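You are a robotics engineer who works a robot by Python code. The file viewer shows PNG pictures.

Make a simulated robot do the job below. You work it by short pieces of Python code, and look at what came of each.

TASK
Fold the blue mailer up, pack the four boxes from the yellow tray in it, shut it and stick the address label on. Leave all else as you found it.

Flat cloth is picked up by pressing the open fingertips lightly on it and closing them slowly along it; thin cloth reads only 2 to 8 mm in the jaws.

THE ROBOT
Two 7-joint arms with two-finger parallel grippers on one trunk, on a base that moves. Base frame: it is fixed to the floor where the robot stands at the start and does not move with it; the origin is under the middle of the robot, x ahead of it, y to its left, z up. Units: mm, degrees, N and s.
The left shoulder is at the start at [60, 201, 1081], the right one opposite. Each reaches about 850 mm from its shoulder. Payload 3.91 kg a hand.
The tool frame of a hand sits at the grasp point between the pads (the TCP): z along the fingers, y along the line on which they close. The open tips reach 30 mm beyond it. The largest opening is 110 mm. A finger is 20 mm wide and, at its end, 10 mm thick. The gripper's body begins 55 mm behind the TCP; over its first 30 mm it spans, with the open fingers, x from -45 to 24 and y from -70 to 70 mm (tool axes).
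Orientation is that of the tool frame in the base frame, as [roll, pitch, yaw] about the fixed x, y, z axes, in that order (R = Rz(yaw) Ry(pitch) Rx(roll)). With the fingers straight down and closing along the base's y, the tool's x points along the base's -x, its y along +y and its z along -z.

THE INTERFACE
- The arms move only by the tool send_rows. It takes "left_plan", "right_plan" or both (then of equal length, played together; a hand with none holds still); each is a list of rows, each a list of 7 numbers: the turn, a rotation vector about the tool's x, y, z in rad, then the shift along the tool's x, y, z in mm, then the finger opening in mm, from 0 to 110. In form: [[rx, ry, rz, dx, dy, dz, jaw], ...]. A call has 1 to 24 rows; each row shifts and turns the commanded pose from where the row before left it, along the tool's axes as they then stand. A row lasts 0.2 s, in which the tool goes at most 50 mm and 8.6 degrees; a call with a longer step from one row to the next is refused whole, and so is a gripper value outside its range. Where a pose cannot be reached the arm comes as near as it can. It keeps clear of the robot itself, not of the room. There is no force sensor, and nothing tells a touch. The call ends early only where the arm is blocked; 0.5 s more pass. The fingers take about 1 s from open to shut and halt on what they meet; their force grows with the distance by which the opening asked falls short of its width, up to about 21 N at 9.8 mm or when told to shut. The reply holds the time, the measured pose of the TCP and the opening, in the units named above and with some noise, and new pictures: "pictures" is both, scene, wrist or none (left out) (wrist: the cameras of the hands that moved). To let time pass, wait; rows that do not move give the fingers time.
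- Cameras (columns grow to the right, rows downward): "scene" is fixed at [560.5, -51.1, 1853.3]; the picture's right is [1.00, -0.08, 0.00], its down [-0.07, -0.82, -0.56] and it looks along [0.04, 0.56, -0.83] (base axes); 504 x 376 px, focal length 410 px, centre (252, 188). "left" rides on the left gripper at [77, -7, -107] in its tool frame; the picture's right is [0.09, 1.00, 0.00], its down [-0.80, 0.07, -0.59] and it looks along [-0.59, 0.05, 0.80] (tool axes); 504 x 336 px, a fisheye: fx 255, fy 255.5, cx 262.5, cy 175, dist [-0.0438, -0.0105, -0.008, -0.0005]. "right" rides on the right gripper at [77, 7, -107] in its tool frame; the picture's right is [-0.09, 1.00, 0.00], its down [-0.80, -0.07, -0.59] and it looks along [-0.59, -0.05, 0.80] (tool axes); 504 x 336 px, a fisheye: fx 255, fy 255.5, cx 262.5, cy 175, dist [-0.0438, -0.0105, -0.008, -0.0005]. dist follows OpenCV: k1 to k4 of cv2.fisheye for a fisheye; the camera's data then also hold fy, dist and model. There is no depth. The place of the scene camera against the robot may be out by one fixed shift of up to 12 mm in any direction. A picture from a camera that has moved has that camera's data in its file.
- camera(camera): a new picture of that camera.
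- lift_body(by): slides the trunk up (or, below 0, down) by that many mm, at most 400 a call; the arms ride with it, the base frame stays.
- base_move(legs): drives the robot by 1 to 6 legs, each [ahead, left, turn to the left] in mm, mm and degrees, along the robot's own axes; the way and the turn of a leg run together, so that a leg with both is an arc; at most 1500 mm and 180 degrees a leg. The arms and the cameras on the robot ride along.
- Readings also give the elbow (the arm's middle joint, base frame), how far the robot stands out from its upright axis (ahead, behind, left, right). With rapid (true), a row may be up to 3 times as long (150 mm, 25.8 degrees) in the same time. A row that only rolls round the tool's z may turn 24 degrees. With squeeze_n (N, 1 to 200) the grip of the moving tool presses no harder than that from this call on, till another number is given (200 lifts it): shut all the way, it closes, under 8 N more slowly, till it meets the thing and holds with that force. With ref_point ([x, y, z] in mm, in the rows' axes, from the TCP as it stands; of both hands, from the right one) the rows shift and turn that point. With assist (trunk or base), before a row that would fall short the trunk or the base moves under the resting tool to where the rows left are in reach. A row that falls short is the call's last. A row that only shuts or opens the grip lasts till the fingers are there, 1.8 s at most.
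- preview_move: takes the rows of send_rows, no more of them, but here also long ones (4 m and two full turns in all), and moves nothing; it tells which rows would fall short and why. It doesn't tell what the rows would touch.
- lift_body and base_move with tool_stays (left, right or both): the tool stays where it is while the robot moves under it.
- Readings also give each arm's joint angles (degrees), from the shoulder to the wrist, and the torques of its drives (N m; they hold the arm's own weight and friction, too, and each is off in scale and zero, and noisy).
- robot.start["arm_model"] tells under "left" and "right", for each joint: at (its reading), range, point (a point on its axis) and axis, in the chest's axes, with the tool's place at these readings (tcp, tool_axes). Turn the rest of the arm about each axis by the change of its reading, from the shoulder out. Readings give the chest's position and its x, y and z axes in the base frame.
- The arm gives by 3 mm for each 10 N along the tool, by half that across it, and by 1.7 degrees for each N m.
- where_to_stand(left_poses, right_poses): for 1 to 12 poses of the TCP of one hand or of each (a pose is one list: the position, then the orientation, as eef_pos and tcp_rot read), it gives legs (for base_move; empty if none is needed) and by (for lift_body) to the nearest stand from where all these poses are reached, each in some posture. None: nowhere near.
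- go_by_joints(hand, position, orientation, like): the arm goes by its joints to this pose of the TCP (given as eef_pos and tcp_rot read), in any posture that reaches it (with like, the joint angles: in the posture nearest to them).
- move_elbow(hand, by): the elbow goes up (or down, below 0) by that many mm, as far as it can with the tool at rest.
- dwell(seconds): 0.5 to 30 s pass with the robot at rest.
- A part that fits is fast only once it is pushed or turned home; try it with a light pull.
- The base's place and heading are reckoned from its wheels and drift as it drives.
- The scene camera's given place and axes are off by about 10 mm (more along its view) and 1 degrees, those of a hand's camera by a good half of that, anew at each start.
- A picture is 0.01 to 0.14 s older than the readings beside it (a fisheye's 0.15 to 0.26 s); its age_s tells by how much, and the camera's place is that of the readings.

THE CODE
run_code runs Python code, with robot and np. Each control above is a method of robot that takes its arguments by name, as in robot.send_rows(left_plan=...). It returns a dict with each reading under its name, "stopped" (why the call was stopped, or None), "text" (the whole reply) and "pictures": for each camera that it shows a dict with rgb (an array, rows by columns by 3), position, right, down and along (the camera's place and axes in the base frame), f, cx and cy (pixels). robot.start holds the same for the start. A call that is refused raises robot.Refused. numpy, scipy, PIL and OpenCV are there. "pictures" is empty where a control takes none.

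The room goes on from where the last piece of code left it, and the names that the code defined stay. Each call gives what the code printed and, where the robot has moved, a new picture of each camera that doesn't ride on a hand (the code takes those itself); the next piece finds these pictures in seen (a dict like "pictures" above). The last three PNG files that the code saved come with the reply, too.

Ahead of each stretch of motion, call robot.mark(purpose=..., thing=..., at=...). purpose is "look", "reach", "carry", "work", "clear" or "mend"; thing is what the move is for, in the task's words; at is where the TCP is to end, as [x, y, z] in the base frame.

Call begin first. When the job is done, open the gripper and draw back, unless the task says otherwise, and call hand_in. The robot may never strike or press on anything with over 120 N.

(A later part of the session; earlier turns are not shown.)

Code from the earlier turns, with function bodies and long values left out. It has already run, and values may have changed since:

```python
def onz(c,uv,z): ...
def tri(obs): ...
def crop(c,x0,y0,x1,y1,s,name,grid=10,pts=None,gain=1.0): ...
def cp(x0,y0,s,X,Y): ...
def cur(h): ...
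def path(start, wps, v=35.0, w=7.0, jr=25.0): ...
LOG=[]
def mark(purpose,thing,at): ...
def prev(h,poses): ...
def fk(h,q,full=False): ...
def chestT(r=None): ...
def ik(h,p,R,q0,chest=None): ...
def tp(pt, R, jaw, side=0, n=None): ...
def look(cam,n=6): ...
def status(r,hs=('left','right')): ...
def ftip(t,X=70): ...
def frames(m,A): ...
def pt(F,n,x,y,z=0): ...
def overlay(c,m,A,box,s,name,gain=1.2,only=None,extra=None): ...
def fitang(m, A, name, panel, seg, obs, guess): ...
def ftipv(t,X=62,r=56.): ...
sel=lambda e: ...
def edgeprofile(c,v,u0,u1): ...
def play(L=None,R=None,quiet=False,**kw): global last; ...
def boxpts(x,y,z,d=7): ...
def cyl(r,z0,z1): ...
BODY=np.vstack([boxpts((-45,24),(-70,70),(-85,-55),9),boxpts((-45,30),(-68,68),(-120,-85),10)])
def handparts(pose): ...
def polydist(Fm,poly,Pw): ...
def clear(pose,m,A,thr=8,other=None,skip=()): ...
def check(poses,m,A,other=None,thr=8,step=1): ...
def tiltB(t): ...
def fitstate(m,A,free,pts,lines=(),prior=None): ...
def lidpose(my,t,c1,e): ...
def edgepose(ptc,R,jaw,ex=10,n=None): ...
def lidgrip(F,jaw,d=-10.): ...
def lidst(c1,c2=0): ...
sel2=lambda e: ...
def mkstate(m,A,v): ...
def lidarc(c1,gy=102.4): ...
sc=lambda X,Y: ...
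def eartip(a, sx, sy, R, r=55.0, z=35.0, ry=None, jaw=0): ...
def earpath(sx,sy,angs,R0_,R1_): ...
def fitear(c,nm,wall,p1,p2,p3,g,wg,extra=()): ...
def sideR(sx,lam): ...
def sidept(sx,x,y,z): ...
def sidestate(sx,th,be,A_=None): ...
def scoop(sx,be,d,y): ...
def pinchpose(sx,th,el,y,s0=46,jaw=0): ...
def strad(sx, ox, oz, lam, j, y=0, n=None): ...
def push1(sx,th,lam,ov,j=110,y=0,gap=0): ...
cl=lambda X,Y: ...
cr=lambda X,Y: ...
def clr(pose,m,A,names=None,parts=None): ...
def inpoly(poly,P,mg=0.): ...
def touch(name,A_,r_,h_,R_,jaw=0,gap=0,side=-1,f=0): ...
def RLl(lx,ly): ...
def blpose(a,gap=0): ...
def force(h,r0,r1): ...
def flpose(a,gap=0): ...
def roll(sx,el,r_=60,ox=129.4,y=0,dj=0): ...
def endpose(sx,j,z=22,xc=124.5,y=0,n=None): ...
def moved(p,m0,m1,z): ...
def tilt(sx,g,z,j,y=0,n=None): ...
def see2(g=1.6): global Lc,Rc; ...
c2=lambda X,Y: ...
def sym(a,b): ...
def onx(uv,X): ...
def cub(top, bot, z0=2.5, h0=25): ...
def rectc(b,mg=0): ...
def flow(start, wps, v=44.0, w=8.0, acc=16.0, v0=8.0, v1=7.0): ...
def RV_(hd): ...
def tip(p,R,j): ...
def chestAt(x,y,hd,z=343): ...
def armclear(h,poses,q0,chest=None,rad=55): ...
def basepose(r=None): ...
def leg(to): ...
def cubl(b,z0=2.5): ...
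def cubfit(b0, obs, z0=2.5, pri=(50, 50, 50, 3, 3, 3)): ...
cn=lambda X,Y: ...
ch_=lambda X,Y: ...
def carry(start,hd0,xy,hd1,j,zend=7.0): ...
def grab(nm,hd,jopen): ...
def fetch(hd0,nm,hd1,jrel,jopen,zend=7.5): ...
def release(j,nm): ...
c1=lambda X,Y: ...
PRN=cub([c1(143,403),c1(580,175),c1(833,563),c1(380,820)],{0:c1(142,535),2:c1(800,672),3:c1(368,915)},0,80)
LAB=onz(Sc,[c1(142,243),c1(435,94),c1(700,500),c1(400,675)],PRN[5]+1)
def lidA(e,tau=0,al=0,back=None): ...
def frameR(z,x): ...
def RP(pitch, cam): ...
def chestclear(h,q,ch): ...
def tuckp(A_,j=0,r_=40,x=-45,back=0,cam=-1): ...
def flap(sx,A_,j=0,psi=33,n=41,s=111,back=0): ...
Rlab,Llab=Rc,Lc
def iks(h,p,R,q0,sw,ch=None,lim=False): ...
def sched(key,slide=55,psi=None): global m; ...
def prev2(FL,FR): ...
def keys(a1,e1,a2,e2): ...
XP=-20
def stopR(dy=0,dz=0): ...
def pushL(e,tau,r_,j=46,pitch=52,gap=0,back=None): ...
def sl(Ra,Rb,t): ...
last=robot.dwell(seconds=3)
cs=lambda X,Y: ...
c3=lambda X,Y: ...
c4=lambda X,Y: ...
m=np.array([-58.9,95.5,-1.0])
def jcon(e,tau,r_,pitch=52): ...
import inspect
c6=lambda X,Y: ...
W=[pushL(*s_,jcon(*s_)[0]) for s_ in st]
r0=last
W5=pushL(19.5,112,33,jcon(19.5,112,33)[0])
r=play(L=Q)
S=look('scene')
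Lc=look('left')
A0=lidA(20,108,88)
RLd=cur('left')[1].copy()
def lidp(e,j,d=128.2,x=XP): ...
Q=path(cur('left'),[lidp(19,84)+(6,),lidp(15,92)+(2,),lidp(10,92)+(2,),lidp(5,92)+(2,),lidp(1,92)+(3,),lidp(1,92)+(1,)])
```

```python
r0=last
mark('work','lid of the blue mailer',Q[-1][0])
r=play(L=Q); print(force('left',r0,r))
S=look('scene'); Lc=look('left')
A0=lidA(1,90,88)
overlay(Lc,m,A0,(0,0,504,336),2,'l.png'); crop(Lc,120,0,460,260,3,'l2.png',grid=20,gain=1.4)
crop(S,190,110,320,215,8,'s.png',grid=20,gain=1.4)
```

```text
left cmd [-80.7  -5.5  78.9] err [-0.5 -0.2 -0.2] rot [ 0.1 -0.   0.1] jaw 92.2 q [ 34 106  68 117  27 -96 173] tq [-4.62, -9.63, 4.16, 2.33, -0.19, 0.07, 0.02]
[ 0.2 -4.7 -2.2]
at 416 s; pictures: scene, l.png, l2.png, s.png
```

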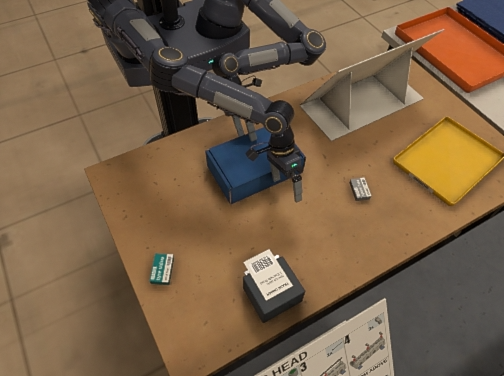

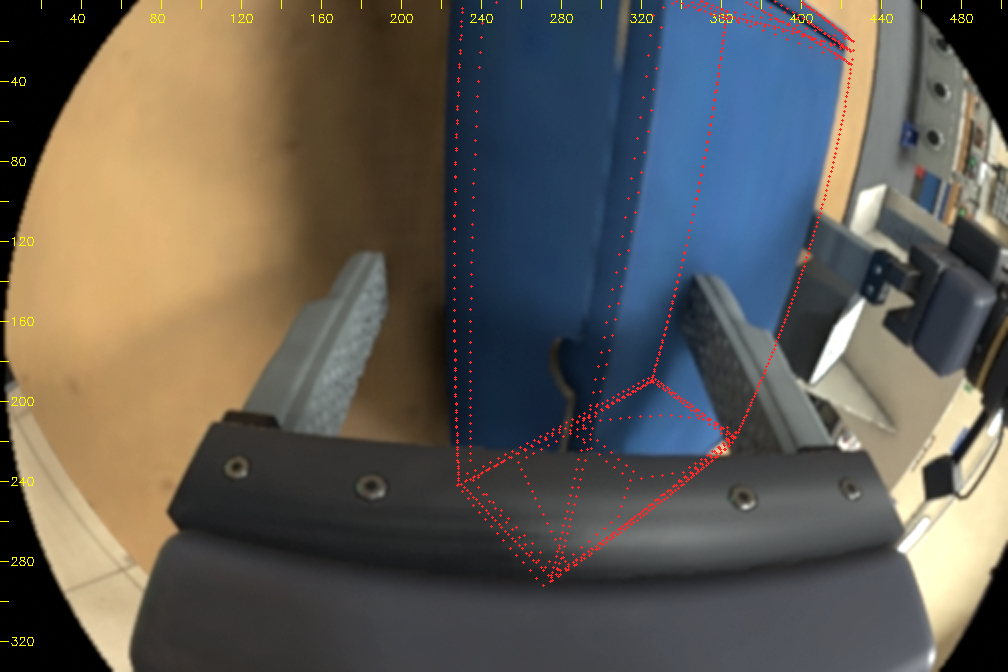

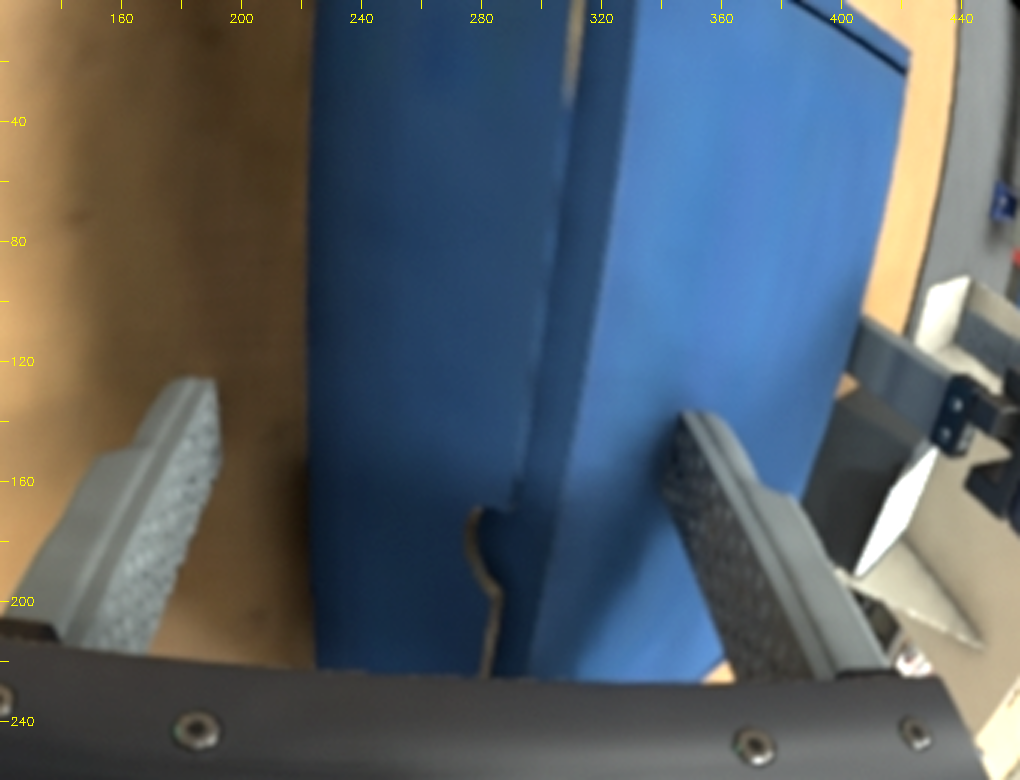

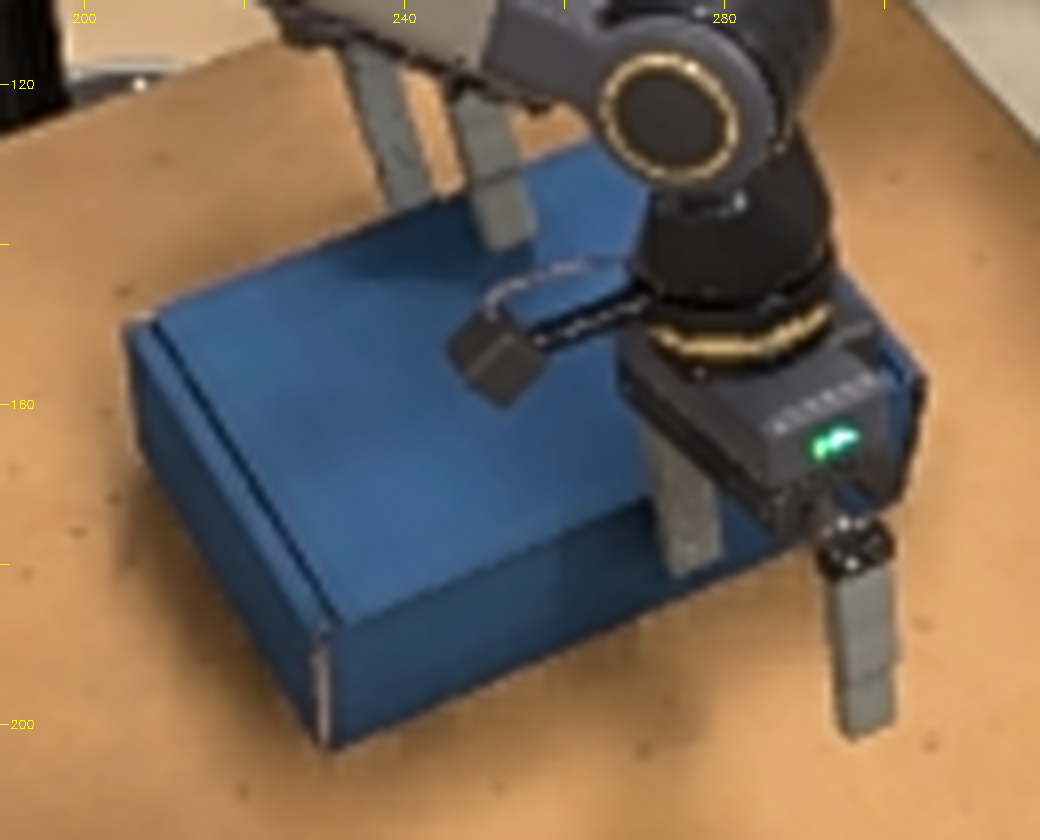

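```python
c3l=lambda X,Y:cp(120,0,3,X,Y); c8=lambda X,Y:cp(190,110,8,X,Y)
lines=[(Lc,c3l(*p),'lid',(-100,160,-2.6),(100,160,-2.6)) for p in [(636,10),(620,200),(592,360),(560,520),(535,660)]]
lines+=[(Lc,c3l(*p),'front',(-100,76.3,-2.6),(100,76.3,-2.6)) for p in [(570,10),(556,200),(535,360),(515,490),(482,660)]]
lines+=[(Lc,c3l(*p),'front',(-100,-1,-2.6),(100,-1,-2.6)) for p in [(316,10),(307,300),(315,660)]]
lines+=[(Lc,c3l(*p),'lid',(-100,0,-2.6),(100,0,-2.6)) for p in [(905,80),(865,300),(810,480)]]
pts=[(S,c8(153,318),'lid',(116.3,160,-2.6)),(S,c8(343,622),'lid',(116.3,0,-2.6)),(S,c8(330,752),'base',(130,83,-2.6)),(S,c8(140,450),'base',(130,-83,-2.6))]
A0=lidA(2,90,88)
mm,AA=fitstate(m,A0,{'lid':A0['lid'],'front':90,'back':90,'mx':m[0],'my':m[1],'ma':m[2]},pts,lines,prior={'back':2,'mx':5})
print('e',180-AA['lid']-AA['back']); F=frames(mm,AA); print(pt(F,'lid',-20,160,-2.6),pt(F,'front',20,76.3,-2.6),pt(F,'lid',-20,128,-2.6))
overlay(Lc,mm,AA,(120,0,460,260),3,'l.png')
```

```text
{'lid': 85.0, 'front': 87.8, 'back': 92.9, 'mx': -57.7, 'my': 93.8, 'ma': -0.9} rms 1.73 max 5.5
e 2.1231214081788607
[-79.   11.5  87.1] [-79.1   7.6  78.5] [-78.5  43.5  85.9]
at 416 s; pictures: l.png
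```

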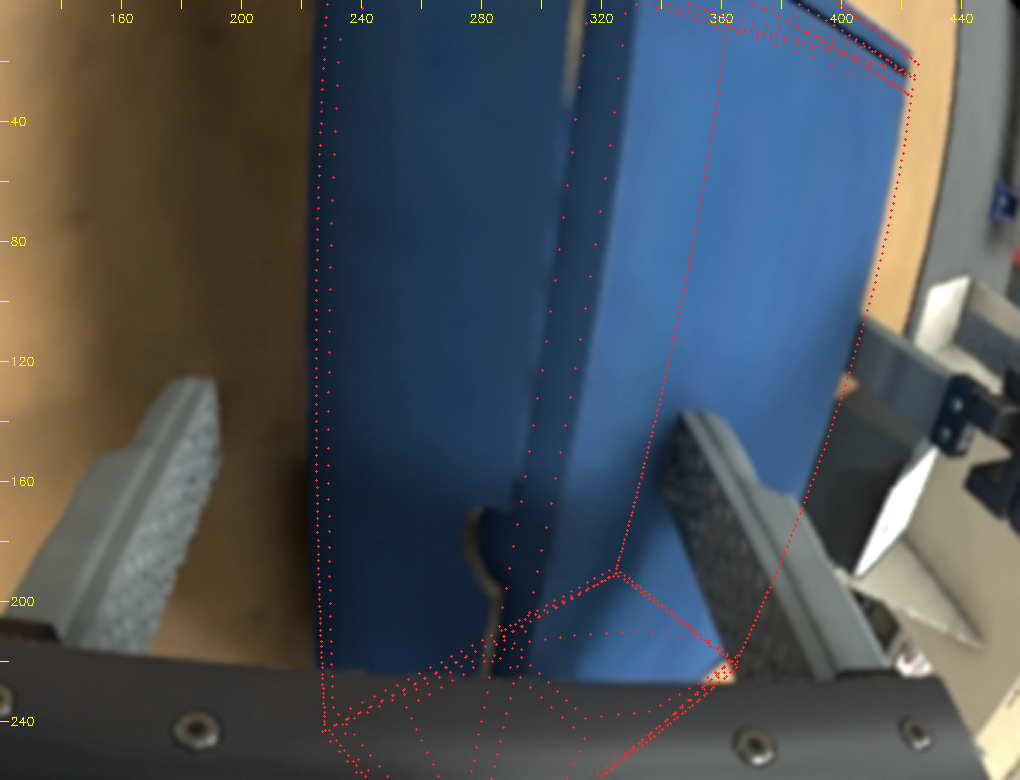

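```python
S=look('scene',10)
crop(S,225,235,325,335,9,'s.png',grid=10,gain=1.1)
crop(Rlab,0,0,504,336,2,'r.png',grid=20)
crop(Llab,0,0,504,336,2,'l.png',grid=20)
print(PRN,LAB, Rlab['position'], Llab['position'])
```

```text
[105.6 468.9 180.1 117.4 106.5  74.3] [[145.2 380.8  75.3]
 [ 66.5 381.   75.3]
 [ 65.9 495.9  75.3]
 [145.  497.6  75.3]] [131.  153.  373.1] [-181.7  144.6  454.2]
at 416 s; pictures: s.png, r.png, l.png
```

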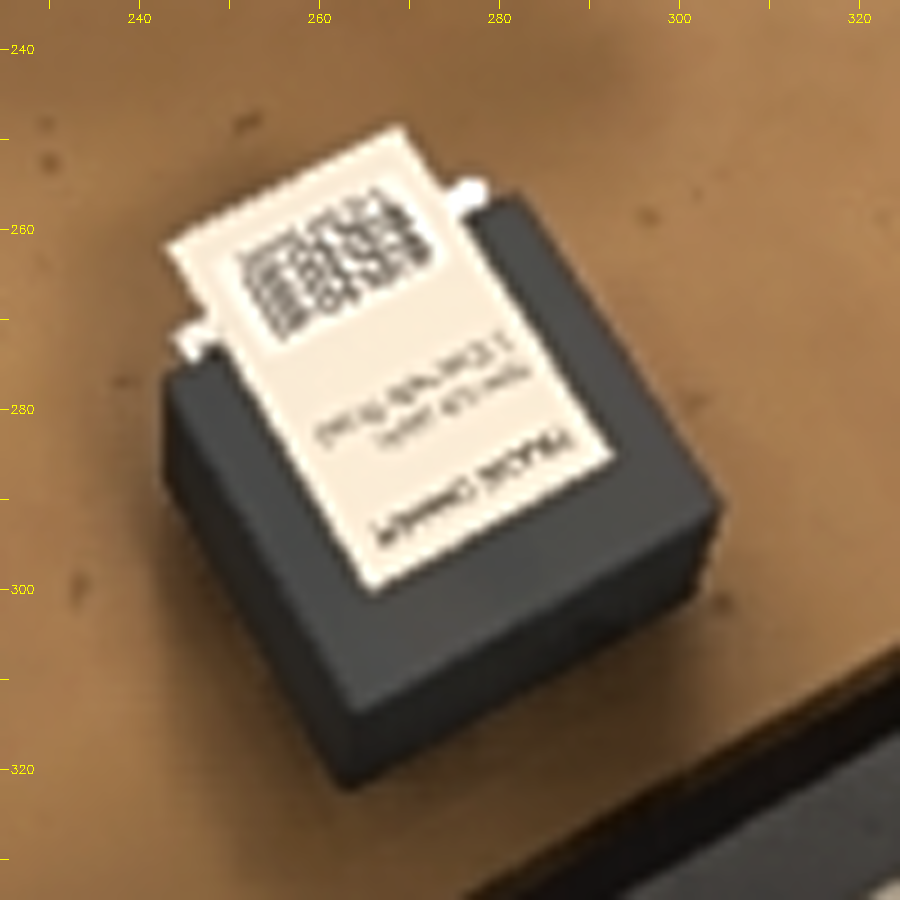

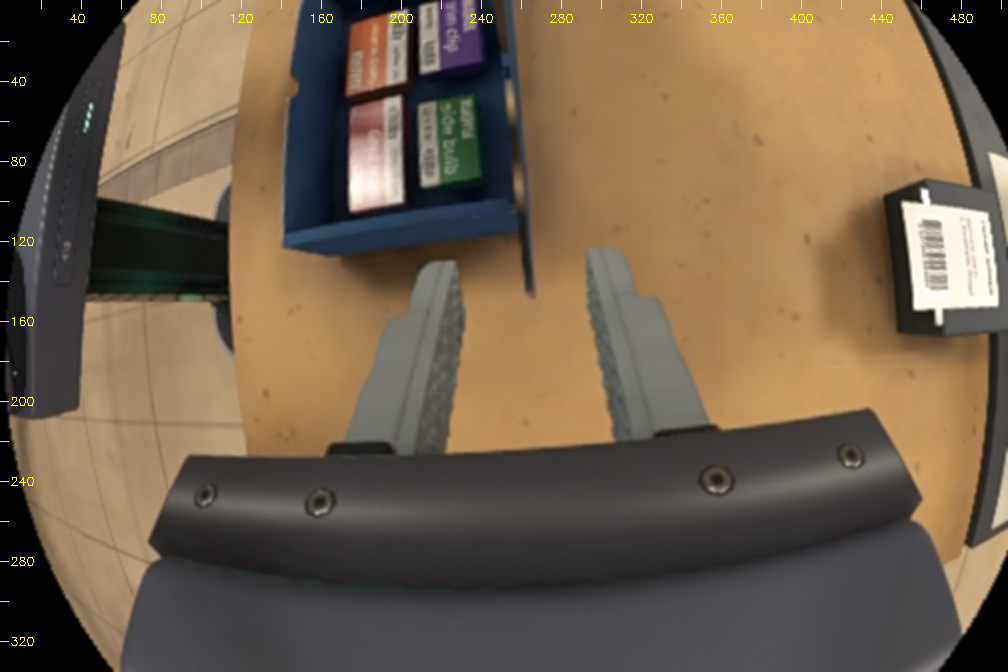

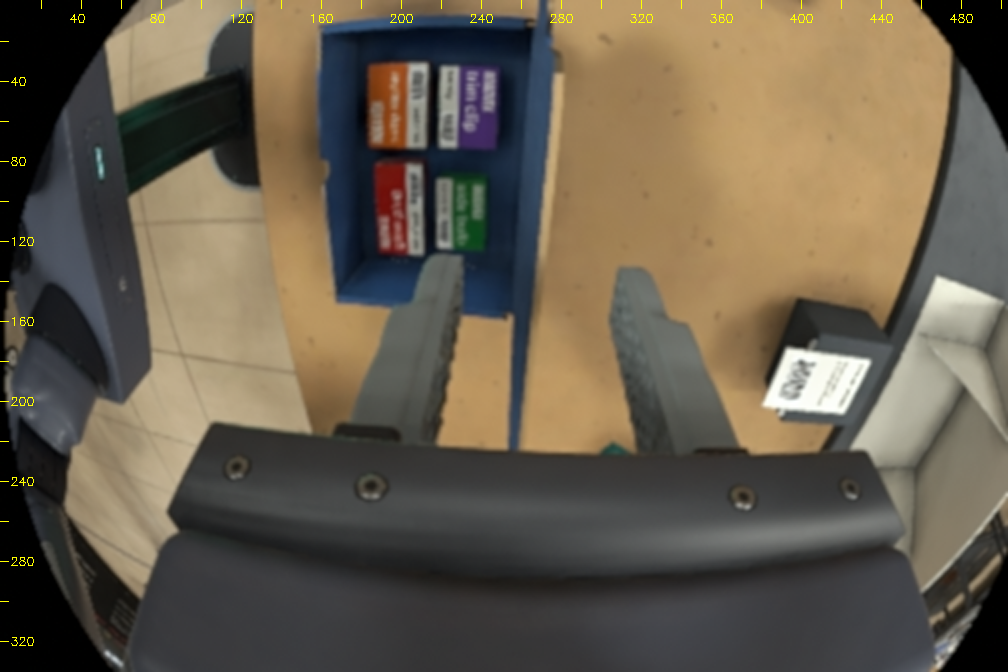

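```python
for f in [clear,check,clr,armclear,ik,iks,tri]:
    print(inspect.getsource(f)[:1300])
print(BODY.shape if hasattr(BODY,'shape') else BODY)
c9=lambda X,Y:cp(225,235,9,X,Y)
crop(Rlab,430,80,504,180,9,'r.png',grid=10); crop(Llab,370,140,460,220,10,'l.png',grid=10)
```

```text
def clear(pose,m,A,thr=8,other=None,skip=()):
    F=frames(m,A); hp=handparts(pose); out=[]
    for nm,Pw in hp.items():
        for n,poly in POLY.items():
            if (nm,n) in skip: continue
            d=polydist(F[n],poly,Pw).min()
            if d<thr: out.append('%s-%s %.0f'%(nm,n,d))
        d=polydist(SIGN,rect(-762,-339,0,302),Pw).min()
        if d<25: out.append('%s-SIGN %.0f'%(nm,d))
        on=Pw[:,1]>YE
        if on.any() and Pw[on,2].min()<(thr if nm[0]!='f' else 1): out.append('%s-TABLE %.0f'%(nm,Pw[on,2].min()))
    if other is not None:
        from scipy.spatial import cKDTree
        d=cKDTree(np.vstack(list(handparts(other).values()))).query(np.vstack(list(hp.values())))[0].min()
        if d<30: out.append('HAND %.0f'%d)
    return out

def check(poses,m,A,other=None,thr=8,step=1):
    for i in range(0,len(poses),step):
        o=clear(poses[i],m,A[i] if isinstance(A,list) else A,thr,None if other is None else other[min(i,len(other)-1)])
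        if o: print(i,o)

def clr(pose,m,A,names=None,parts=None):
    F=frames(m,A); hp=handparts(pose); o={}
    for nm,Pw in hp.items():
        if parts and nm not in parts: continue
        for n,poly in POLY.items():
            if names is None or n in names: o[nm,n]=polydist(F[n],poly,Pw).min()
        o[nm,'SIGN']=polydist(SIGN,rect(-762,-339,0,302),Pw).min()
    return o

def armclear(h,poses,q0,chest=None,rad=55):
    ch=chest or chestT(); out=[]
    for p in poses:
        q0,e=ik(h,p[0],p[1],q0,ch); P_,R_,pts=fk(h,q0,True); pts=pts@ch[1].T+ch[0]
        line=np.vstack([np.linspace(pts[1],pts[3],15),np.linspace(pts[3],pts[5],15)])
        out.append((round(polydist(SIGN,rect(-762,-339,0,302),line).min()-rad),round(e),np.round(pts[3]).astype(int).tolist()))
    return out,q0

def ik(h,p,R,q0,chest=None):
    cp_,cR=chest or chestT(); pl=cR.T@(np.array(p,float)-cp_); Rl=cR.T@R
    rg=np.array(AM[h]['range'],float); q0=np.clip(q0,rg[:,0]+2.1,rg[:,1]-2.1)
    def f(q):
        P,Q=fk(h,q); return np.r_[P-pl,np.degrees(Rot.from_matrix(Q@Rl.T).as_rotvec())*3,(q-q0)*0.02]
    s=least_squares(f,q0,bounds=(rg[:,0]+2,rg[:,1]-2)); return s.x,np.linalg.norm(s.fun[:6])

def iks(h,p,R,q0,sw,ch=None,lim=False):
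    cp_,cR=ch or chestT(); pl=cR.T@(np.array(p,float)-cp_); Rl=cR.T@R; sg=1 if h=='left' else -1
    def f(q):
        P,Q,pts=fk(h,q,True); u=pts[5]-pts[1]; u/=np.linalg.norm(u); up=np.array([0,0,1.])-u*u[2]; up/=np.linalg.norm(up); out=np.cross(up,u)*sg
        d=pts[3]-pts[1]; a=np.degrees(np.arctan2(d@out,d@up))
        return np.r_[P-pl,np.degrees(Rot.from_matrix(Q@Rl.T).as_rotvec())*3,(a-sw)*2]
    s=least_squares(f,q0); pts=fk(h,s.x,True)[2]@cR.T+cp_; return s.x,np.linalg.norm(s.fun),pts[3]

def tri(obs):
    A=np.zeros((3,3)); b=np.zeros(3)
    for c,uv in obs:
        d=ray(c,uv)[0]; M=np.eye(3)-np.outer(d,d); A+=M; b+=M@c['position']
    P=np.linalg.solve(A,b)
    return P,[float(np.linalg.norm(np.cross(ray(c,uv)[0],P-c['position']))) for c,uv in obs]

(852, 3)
at 416 s; pictures: r.png, l.png
```

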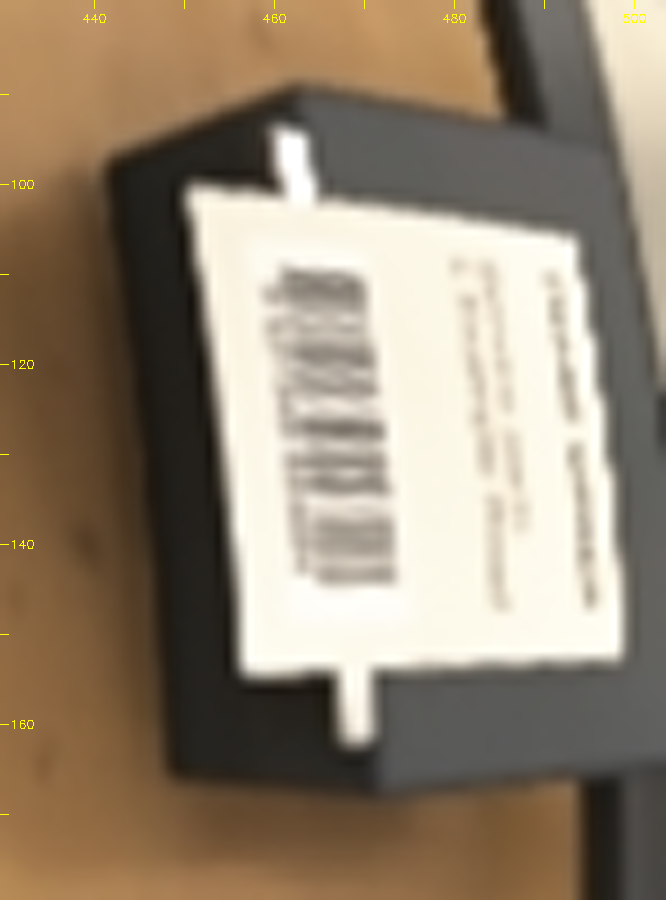

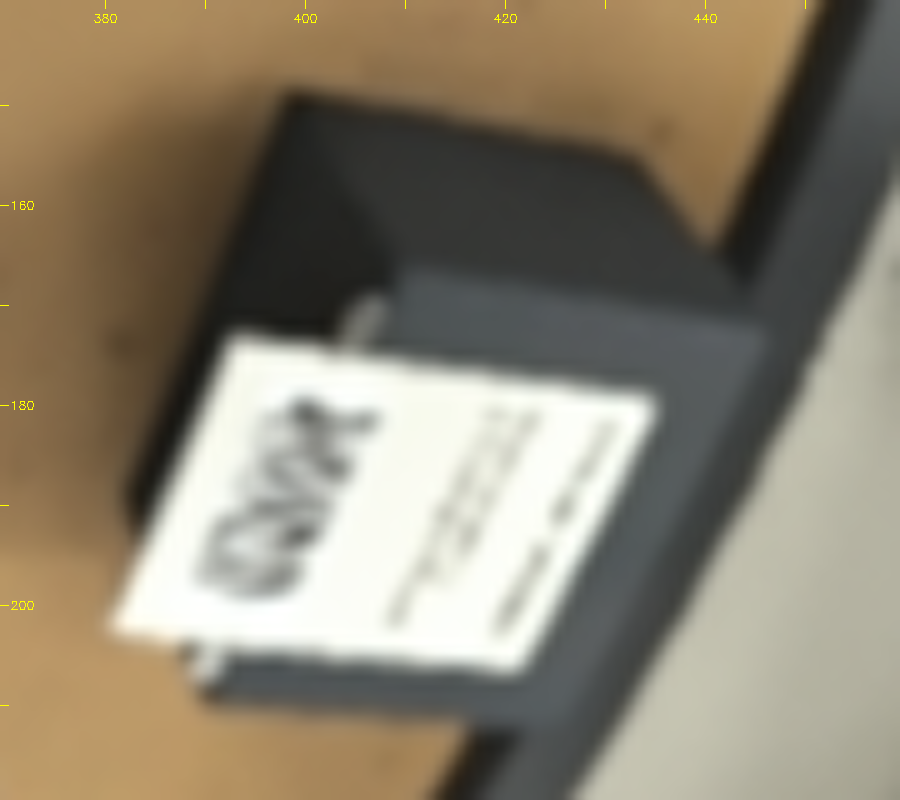

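```python
cr9=lambda X,Y:cp(430,80,9,X,Y); cl10=lambda X,Y:cp(370,140,10,X,Y)
cor={'nearL':[(S,c9(400,125)),(Rlab,cr9(186,186)),(Llab,cl10(232,332))],
'nearR':[(S,c9(166,246)),(Rlab,cr9(241,676)),(Llab,cl10(107,630))],
'farL':[(S,c9(616,456)),(Rlab,cr9(578,235)),(Llab,cl10(661,399))],
'farR':[(S,c9(372,594)),(Rlab,cr9(625,658)),(Llab,cl10(522,672))],
'barL':[(S,c9(484,186)),(Rlab,cr9(289,128)),(Llab,cl10(377,300))],
'barR':[(S,c9(180,347)),(Rlab,cr9(357,744)),(Llab,cl10(203,678))]}
for k,o in cor.items(): print(k,tri(o),tri(o[1:])[0],onz(Rlab,o[1][1],75))
ASH=lidA(0,90,88)
p0,R0,j0=cur('right')
hovL=tip([105,345,96],RP(22,1),40)
wps=[(p0+[12,22,12],sl(R0,RP(22,1),0.06),105),(np.array([10,292,140.]),sl(R0,RP(22,1),0.5),75),hovL]
QR=flow(cur('right'),wps); print(len(QR)); check(QR,m,ASH,thr=20)
grasp=tip([105,401,76],RP(20,1),30)
prev('right',QR+path(QR[-1],[grasp]))
o,qq=armclear('right',QR+[grasp],np.array(last['right_joint angles'])); print(o,qq)
```

```text
nearL (array([ 62.4, 384. ,  73.8]), [5.2184227682097815, 1.8575194620916846, 3.8908700705950614]) [ 60.4 387.5  71. ] [[ 61.4 385.   75. ]]
nearR (array([139.5, 384.7,  73.7]), [5.586905522886631, 2.0070877915276304, 3.8043838903432508]) [137.8 387.9  71.4] [[137.7 385.   75. ]]
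farL (array([ 61.7, 498.9,  76.2]), [5.648028308883549, 1.877211770070394, 4.154087647224807]) [ 59.6 503.2  73.8] [[ 59.9 502.4  75. ]]
farR (array([139.3, 499.8,  75.7]), [6.0012981669808365, 2.3271406580529095, 3.8945301603706137]) [137.2 503.1  74.1] [[137.1 501.5  75. ]]
barL (array([ 50.5, 412.9,  74.4]), [6.205746401475805, 1.4940026968798952, 5.024222310455302]) [ 48.2 417.8  70.6] [[ 49.4 413.8  75. ]]
barR (array([150.7, 413.5,  73.8]), [5.7376746003786785, 1.5040373443259503, 4.401375301031408]) [149.7 418.   70.3] [[149.3 413.4  75. ]]
9
0 ['f+-back 14', 'f+-lid 14']
7 ['body-lid 19']
8 ['body-back 11', 'body-eBR 13', 'body-oR 12', 'body-sR 12', 'body-iR 14', 'body-lid 10', 'body-dR 14']
right preview: every row is in reach
[(234, 0, [108, -74, 340]), (247, 0, [119, -73, 344]), (265, 0, [155, -72, 355]), (288, 0, [190, -75, 364]), (312, 0, [217, -80, 366]), (338, 0, [242, -85, 356]), (366, 0, [270, -96, 311]), (387, 0, [285, -109, 269]), (397, 0, [289, -117, 248]), (412, 0, [223, -98, 235])] [ 18.5 102.7  70.3  35.1   5.9 -22.6 170. ]
at 416 s; pictures: scene
```

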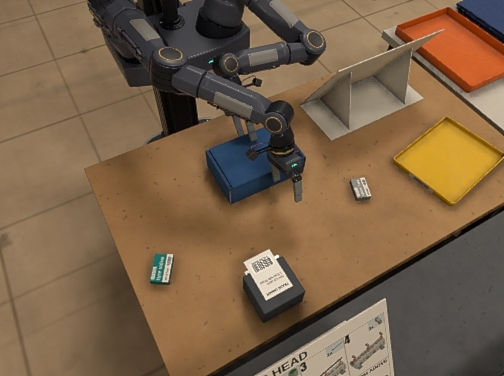

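```python
hovL=tip([99.5,360,93],RP(26,1),40)
wps=[(p0+[12,22,12],sl(R0,RP(22,1),0.06),105),(np.array([15,298,138.]),sl(R0,RP(22,1),0.45),75),hovL]
QR=flow(cur('right'),wps,v=40); QR+=[QR[-1]]; print(len(QR)); check(QR,m,ASH,thr=28)
grasp=tip([99.5,404,74],RP(20,1),26); print(clear(grasp,m,ASH,thr=40))
QL=path(cur('left'),[lidp(-2.2,92)+(4,)])
print(QL[-1][0]-cur('left')[0])
prev('right',QR+path(QR[-1],[grasp])); prev('left',QL)
```

```text
9
0 ['f+-back 15', 'f+-lid 15']
7 ['body-back 26', 'body-oR 28', 'body-lid 26']
8 ['body-back 26', 'body-oR 28', 'body-lid 26']
['body-TABLE 37', 'wrist-back 26', 'wrist-eBR 27', 'wrist-oR 23', 'wrist-sR 24', 'wrist-iR 29', 'wrist-lid 27', 'wrist-dR 30']
[-0.  -0.1 -7.2]
right preview: every row is in reach
left preview: every row is in reach
at 416 s; pictures: scene
```

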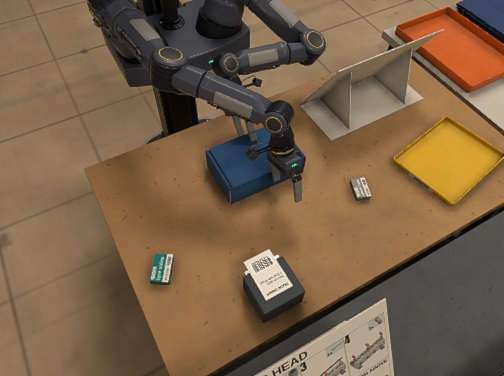

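```python
r0=last
mark('work','lid of the blue mailer',QL[-1][0])
r=play(L=QL); print(force('left',r0,r))
mark('reach','address label',hovL[0])
r=play(R=QR); status(r)
S=look('scene'); Lc=look('left'); Rc=look('right')
crop(Lc,120,0,460,260,3,'l.png',grid=20,gain=1.4)
crop(Rc,0,0,504,336,2,'r.png',grid=20)
crop(S,170,110,330,330,5,'s.png',grid=20,gain=1.3)
```

```text
left cmd [-80.7  -5.5  71.7] err [-0.8 -0.6 -0.1] rot [ 0.1 -0.   0. ] jaw 92.2 q [ 34 107  68 117  25 -95 173] tq [-4.21, -9.73, 4.41, 2.28, -0.3, -0.1, -0.05]
[-0.9 -0.1  0.4]
right cmd [ 99.5 333.  106.2] err [-1.6 -0.3  0.6] rot [-0.2 -0.2  0.1] jaw 40.2 q [ 22  91  56  54  24 -33 171] tq [-9.26, -16.09, 3.89, -0.18, -0.42, 0.14, 0.0]
left cmd [-80.7  -5.5  71.7] err [-0.4  0.2  0.3] rot [-0.2  0.1  0.1] jaw 91.8 q [ 34 107  68 116  26 -95 172] tq [-5.21, -10.79, 5.35, 2.86, -0.71, 0.08, 0.0]
right cmd [ 99.5 333.  106.2] err [-1.6 -0.3  0.6] rot [-0.2 -0.2  0.1] jaw 40.2 q [ 22  91  56  54  24 -33 171] tq [-9.26, -16.09, 3.89, -0.18, -0.42, 0.14, 0.0]
at 420 s; pictures: scene, l.png, r.png, s.png
```

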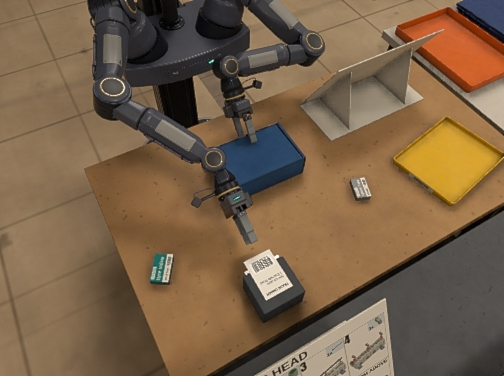

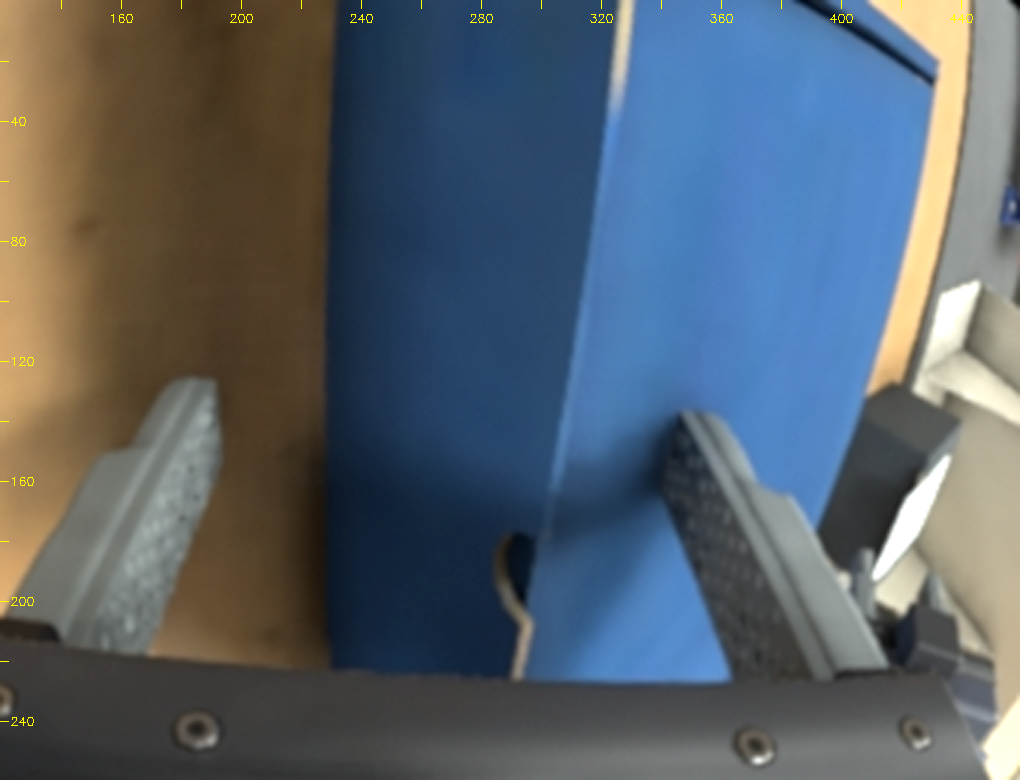

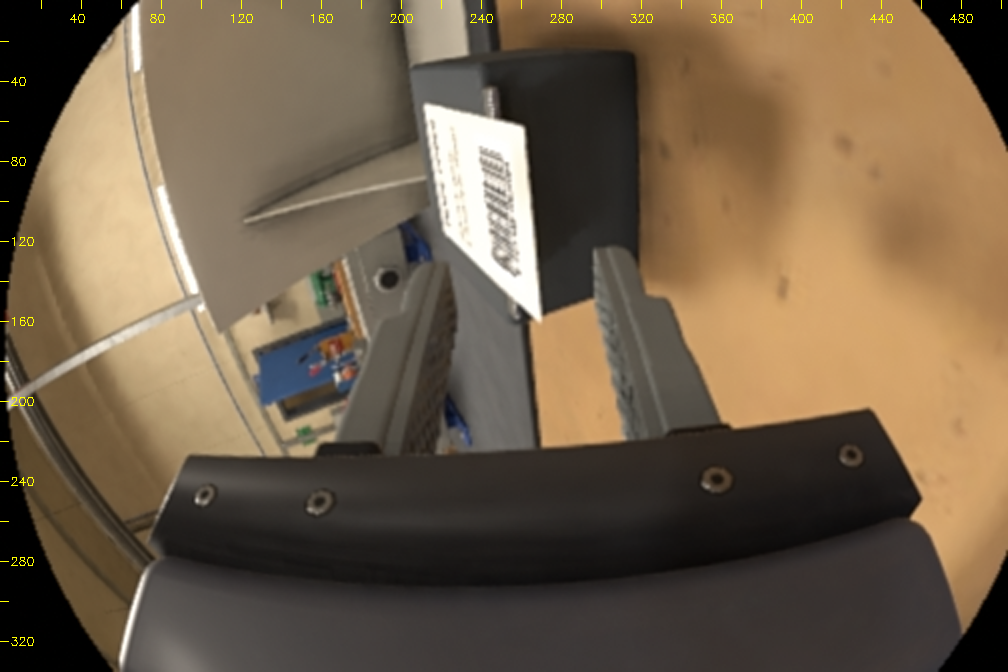

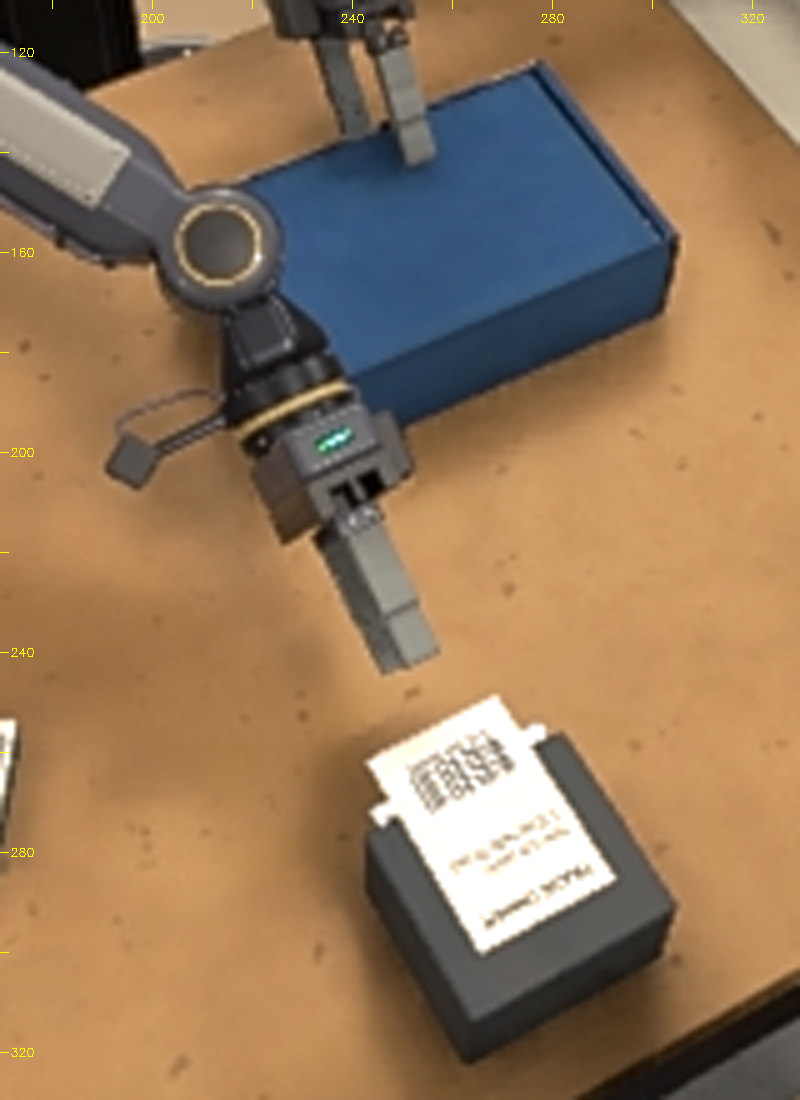

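```python
Rl2=Rc
crop(Rc,195,30,295,175,7,'r.png',grid=10)
```

```text
at 420 s; pictures: r.png
```

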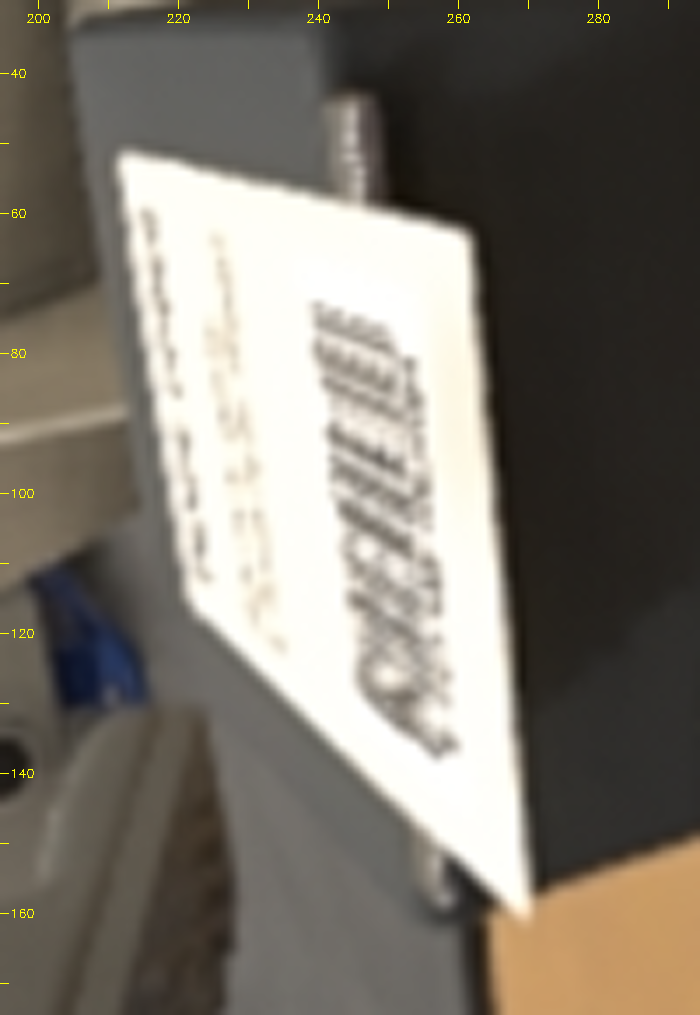

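```python
c7=lambda X,Y:cp(195,30,7,X,Y)
new={'nearL':c7(472,232),'nearR':c7(531,920),'farL':c7(116,151),'farR':c7(186,603),'barL':c7(350,94),'barR':c7(445,912)}
LB={}
for k,o in cor.items():
    LB[k]=tri(o[1:]+[(Rl2,new[k])]*2)[0]; print(k,tri(o[1:]+[(Rl2,new[k])]*2),tri(o+[(Rl2,new[k])]*2)[0])
```

```text
nearL (array([ 99.3, 417.4,  48.5]), [45.693251182999795, 22.5653370889729, 32.181573097837756, 32.181573097837756]) [ 93.6 395.4  67.5]
nearR (array([109.7, 348.5, 105. ]), [29.163751639152427, 16.273803384963102, 17.150979049850573, 17.150979049850573]) [116.4 363.   92.2]
farL (array([100.1, 534.4,  57.6]), [45.77282263650275, 25.870431922459147, 34.290865439163234, 34.290865439163234]) [ 93.6 508.6  73.1]
farR (array([102.9, 452.4, 102.5]), [35.27843005085338, 17.70317172429531, 22.210887668429166, 22.210887668429166]) [110.8 477.   87.7]
barL (array([101.3, 448.1,  49.1]), [59.983076065544594, 34.52936264979615, 44.984378108877884, 44.984378108877884]) [ 92.4 422.8  69.7]
barR (array([110.4, 361.5, 112.1]), [38.85590730279754, 23.00785479653333, 23.91452810107112, 23.91452810107112]) [119.1 382.9  95.3]
at 420 s; pictures: none, as the robot has not moved
```

```python
new={'nearR':c7(472,232),'nearL':c7(531,920),'farR':c7(116,151),'farL':c7(186,603),'barR':c7(350,94),'barL':c7(445,912)}
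for k,o in cor.items():
    LB[k]=tri(o[1:]+[(Rl2,new[k])]*2)[0]; print(k,tri(o[1:]+[(Rl2,new[k])]*2),tri(o+[(Rl2,new[k])]*2)[0])
print(Rl2['position'],Rl2['tp'])
```

```text
nearL (array([ 60.7, 387.4,  73.3]), [0.8184056168887954, 2.0184722096255308, 1.3336093187353466, 1.3336093187353466]) [ 62.8 384.4  75. ]
nearR (array([137.4, 387. ,  73.9]), [0.9931853142832043, 1.260233228369936, 0.8522981244152863, 0.8522981244152863]) [138.9 384.5  75.2]
farL (array([ 60.2, 503.1,  75. ]), [0.663674549374516, 1.5849200763585132, 1.1145803051740908, 1.1145803051740908]) [ 62.1 499.1  76.6]
farR (array([137.1, 502.2,  75.6]), [0.8554980126324521, 0.6898044482527969, 0.55945591838142, 0.55945591838142]) [138.6 499.4  76.5]
barL (array([ 47.4, 415.9,  72.8]), [1.4069262833867031, 0.6273945385395401, 0.5459854847754463, 0.5459854847754463]) [ 50.  412.4  74.5]
barR (array([149.2, 417. ,  72.4]), [1.036170314026436, 0.8060315518236563, 0.555814112651281, 0.555814112651281]) [150.3 413.4  74.3]
[169.2 239.7 146. ] [ 97.9 332.8 106.8]
at 420 s; pictures: none, as the robot has not moved
```

```python
grasp=tip([100.3,405,74.5],RP(20,1),26)
mark('reach','address label',grasp[0])
Q=flow(cur('right'),[grasp],v=22,v1=5)
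Q+=[(grasp[0],grasp[1],0)]
r=play(R=Q); r=robot.dwell(seconds=0.5); last=r; status(r); rG=r
Rc=look('right'); S=look('scene')
crop(Rc,130,0,400,240,4,'r.png',grid=20); crop(S,200,200,330,335,6,'s.png',grid=20)
```

```text
right cmd [100.3 376.8  84.8] err [-1.   1.7  6.6] rot [ 0.8 -0.1  0.2] jaw 0.2 q [ 16 103  70  31   4 -21 172] tq [-6.42, -9.32, 0.8, 1.23, 0.47, -0.13, -0.08]
left cmd [-80.7  -5.5  71.7] err [-0.3 -0.1  0.1] rot [-0.2  0.1  0.1] jaw 91.8 q [ 35 107  67 116  25 -95 172] tq [-5.12, -10.94, 5.32, 3.02, -0.69, 0.07, -0.02]
right cmd [100.3 376.8  84.8] err [-0.6  1.7  5.7] rot [ 1.2 -0.1  0.1] jaw 0.2 q [ 16 104  71  31   3 -21 173] tq [-6.42, -9.86, 0.88, 1.01, 0.35, 0.14, 0.0]
at 422 s; pictures: scene, r.png, s.png
```

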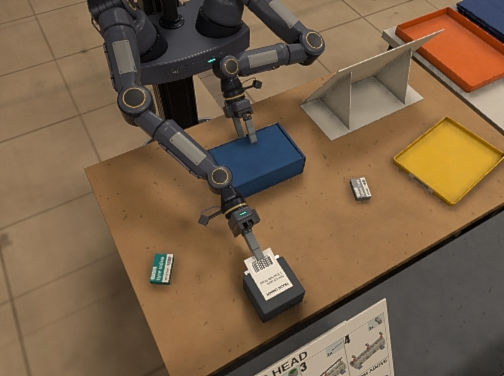

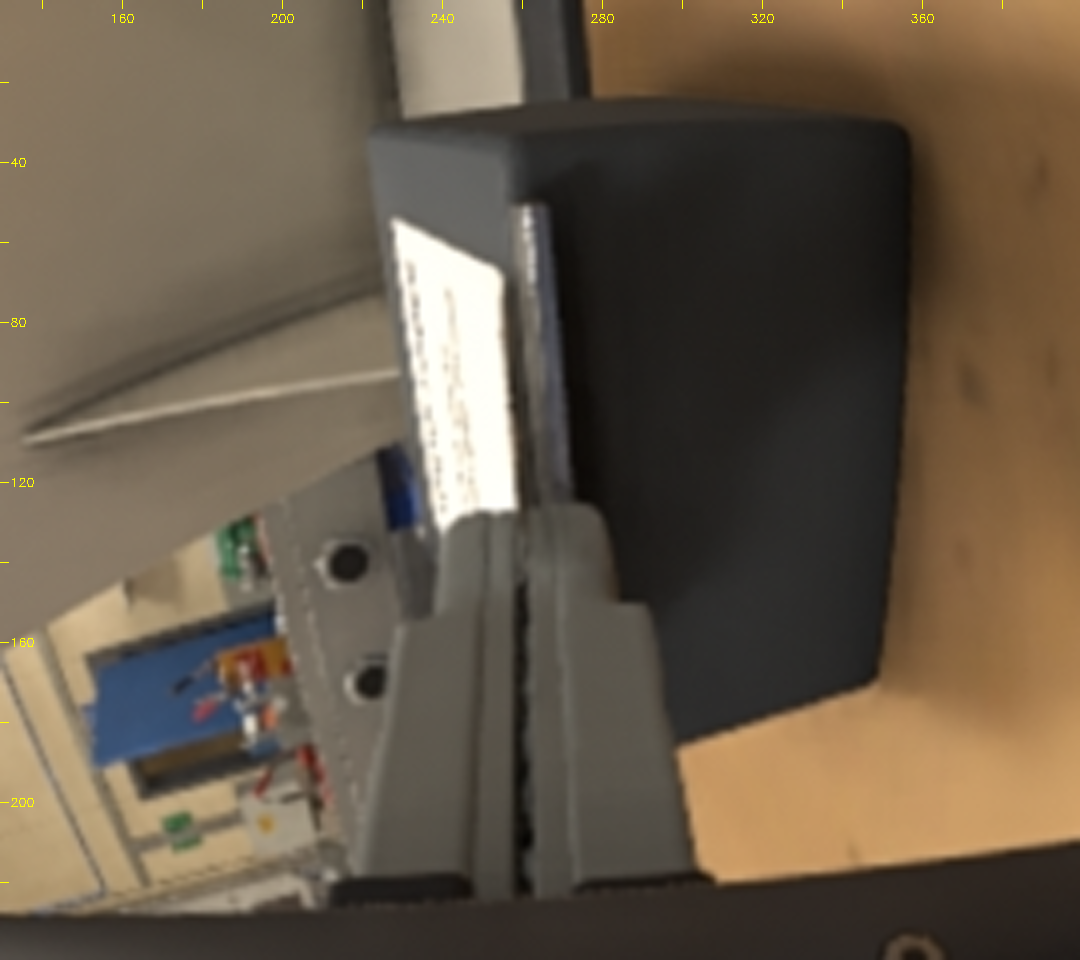

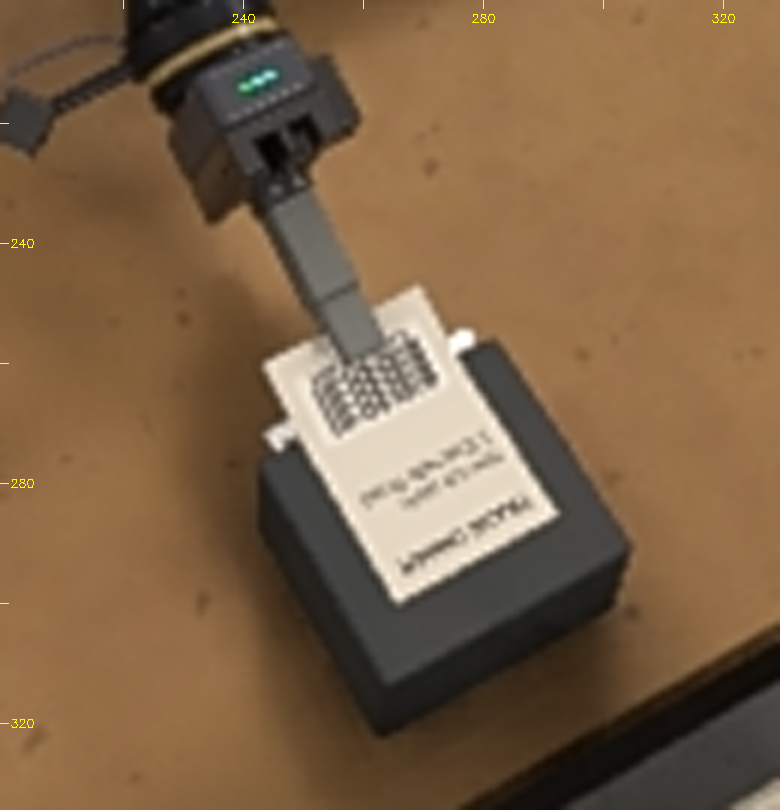

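```python
ch=chestT()
for rr in [LOG[-2],rG]:
    P_,R_,pts=fk('right',np.array(rr['right_joint angles']),True); print((pts@ch[1].T+ch[0]).round())
print(rG['text'])
for rr in LOG[-2:]: print(rr['text'])
Lc=look('left')
crop(Lc,330,100,504,300,5,'l.png',grid=20,gain=1.5); crop(S,130,90,320,230,6,'s.png',grid=20,gain=1.3)
```

```text
[[  94. -412.  193.]
 [ 150. -412.  344.]
 [ 184. -318.  329.]
 [ 266.  -99.  294.]
 [ 213.  -20.  264.]
 [  99.  147.  202.]
 [  99.  210.  171.]]
[[  94. -412.  193.]
 [ 150. -412.  344.]
 [ 168. -318.  312.]
 [ 211.  -97.  238.]
 [ 176.   -7.  212.]
 [ 101.  183.  158.]
 [ 101.  250.  135.]]
time: 421.8
left_eef_pos: [638.3, 840.3, 873.3]
left_tcp_rot: [142.2, -0.1, 24.1]
left_gripper_width: 91.8
left_joint angles: [34.6, 107.1, 67.4, 116.1, 25.4, -94.9, 172.5]
left_joint torques: [-5.12, -10.94, 5.32, 3.02, -0.69, 0.07, -0.02]
left_elbow: [860.5, 1095.6, 987.3]
right_eef_pos: [637.7, 415.9, 890.9]
right_tcp_rot: [-108.8, -0.2, -154.7]
right_gripper_width: 0.2
right_joint angles: [16.3, 103.5, 70.9, 31.2, 2.9, -20.8, 172.6]
right_joint torques: [-6.42, -9.86, 0.88, 1.01, 0.35, 0.14, 0.0]
right_elbow: [338.3, 802.1, 1040.2]
trunk travel left (down, up): [-587.0, 3.0]
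robot x, y, heading: [414.5, 1248.2, -65.3]
stands out: [883.0, 287.0, 406.0, 326.0]
chest position: [415.9, 1249.4, 1145.3]
chest axes: [[0.4184, -0.9082, -0.0018], [0.9082, 0.4184, -0.0001], [0.0009, -0.0016, 1.0]]
time: 419.6
left_eef_pos: [637.8, 840.1, 872.0]
left_tcp_rot: [142.3, 0.0, 24.3]
left_gripper_width: 91.8
left_joint angles: [34.4, 106.8, 67.8, 116.5, 25.8, -95.4, 172.4]
left_joint torques: [-5.21, -10.79, 5.35, 2.86, -0.71, 0.08, 0.0]
left_elbow: [859.7, 1097.3, 985.9]
right_eef_pos: [618.9, 457.8, 906.1]
right_tcp_rot: [-116.3, -0.3, -154.7]
right_gripper_width: 40.2
right_joint angles: [21.7, 91.3, 56.1, 53.8, 23.7, -32.9, 171.0]
right_joint torques: [-9.26, -16.09, 3.89, -0.18, -0.42, 0.14, 0.0]
right_elbow: [284.2, 779.5, 1089.4]
right joints allow a turn about the tool's z of: [50.0, -350.0]
trunk travel left (down, up): [-587.0, 3.0]
robot x, y, heading: [414.5, 1248.2, -65.3]
stands out: [846.0, 287.0, 406.0, 391.0]
chest position: [416.8, 1248.4, 1143.0]
chest axes: [[0.4184, -0.9083, -0.0027], [0.9083, 0.4184, 0.0001], [0.001, -0.0025, 1.0]]
time: 421.3
left_eef_pos: [638.2, 839.8, 871.9]
left_tcp_rot: [142.1, 0.0, 24.2]
left_gripper_width: 91.8
left_joint angles: [34.6, 107.1, 67.4, 116.2, 25.4, -94.9, 172.5]
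left_joint torques: [-4.88, -10.05, 4.88, 2.53, -0.81, 0.2, -0.04]
left_elbow: [859.1, 1097.8, 987.7]
right_eef_pos: [637.8, 415.8, 891.4]
right_tcp_rot: [-109.1, -0.1, -154.6]
right_gripper_width: 0.2
right_joint angles: [16.1, 103.3, 70.5, 31.1, 4.4, -20.7, 171.6]
right_joint torques: [-6.42, -9.32, 0.8, 1.23, 0.47, -0.13, -0.08]
right_elbow: [336.8, 801.3, 1041.4]
right joints allow a turn about the tool's z of: [50.0, -360.0]
trunk travel left (down, up): [-587.0, 3.0]
robot x, y, heading: [414.5, 1248.2, -65.3]
stands out: [883.0, 287.0, 406.0, 326.0]
chest position: [415.9, 1249.4, 1145.6]
chest axes: [[0.4185, -0.9082, -0.0017], [0.9082, 0.4185, -0.0001], [0.0008, -0.0015, 1.0]]
at 422 s; pictures: l.png, s.png
```

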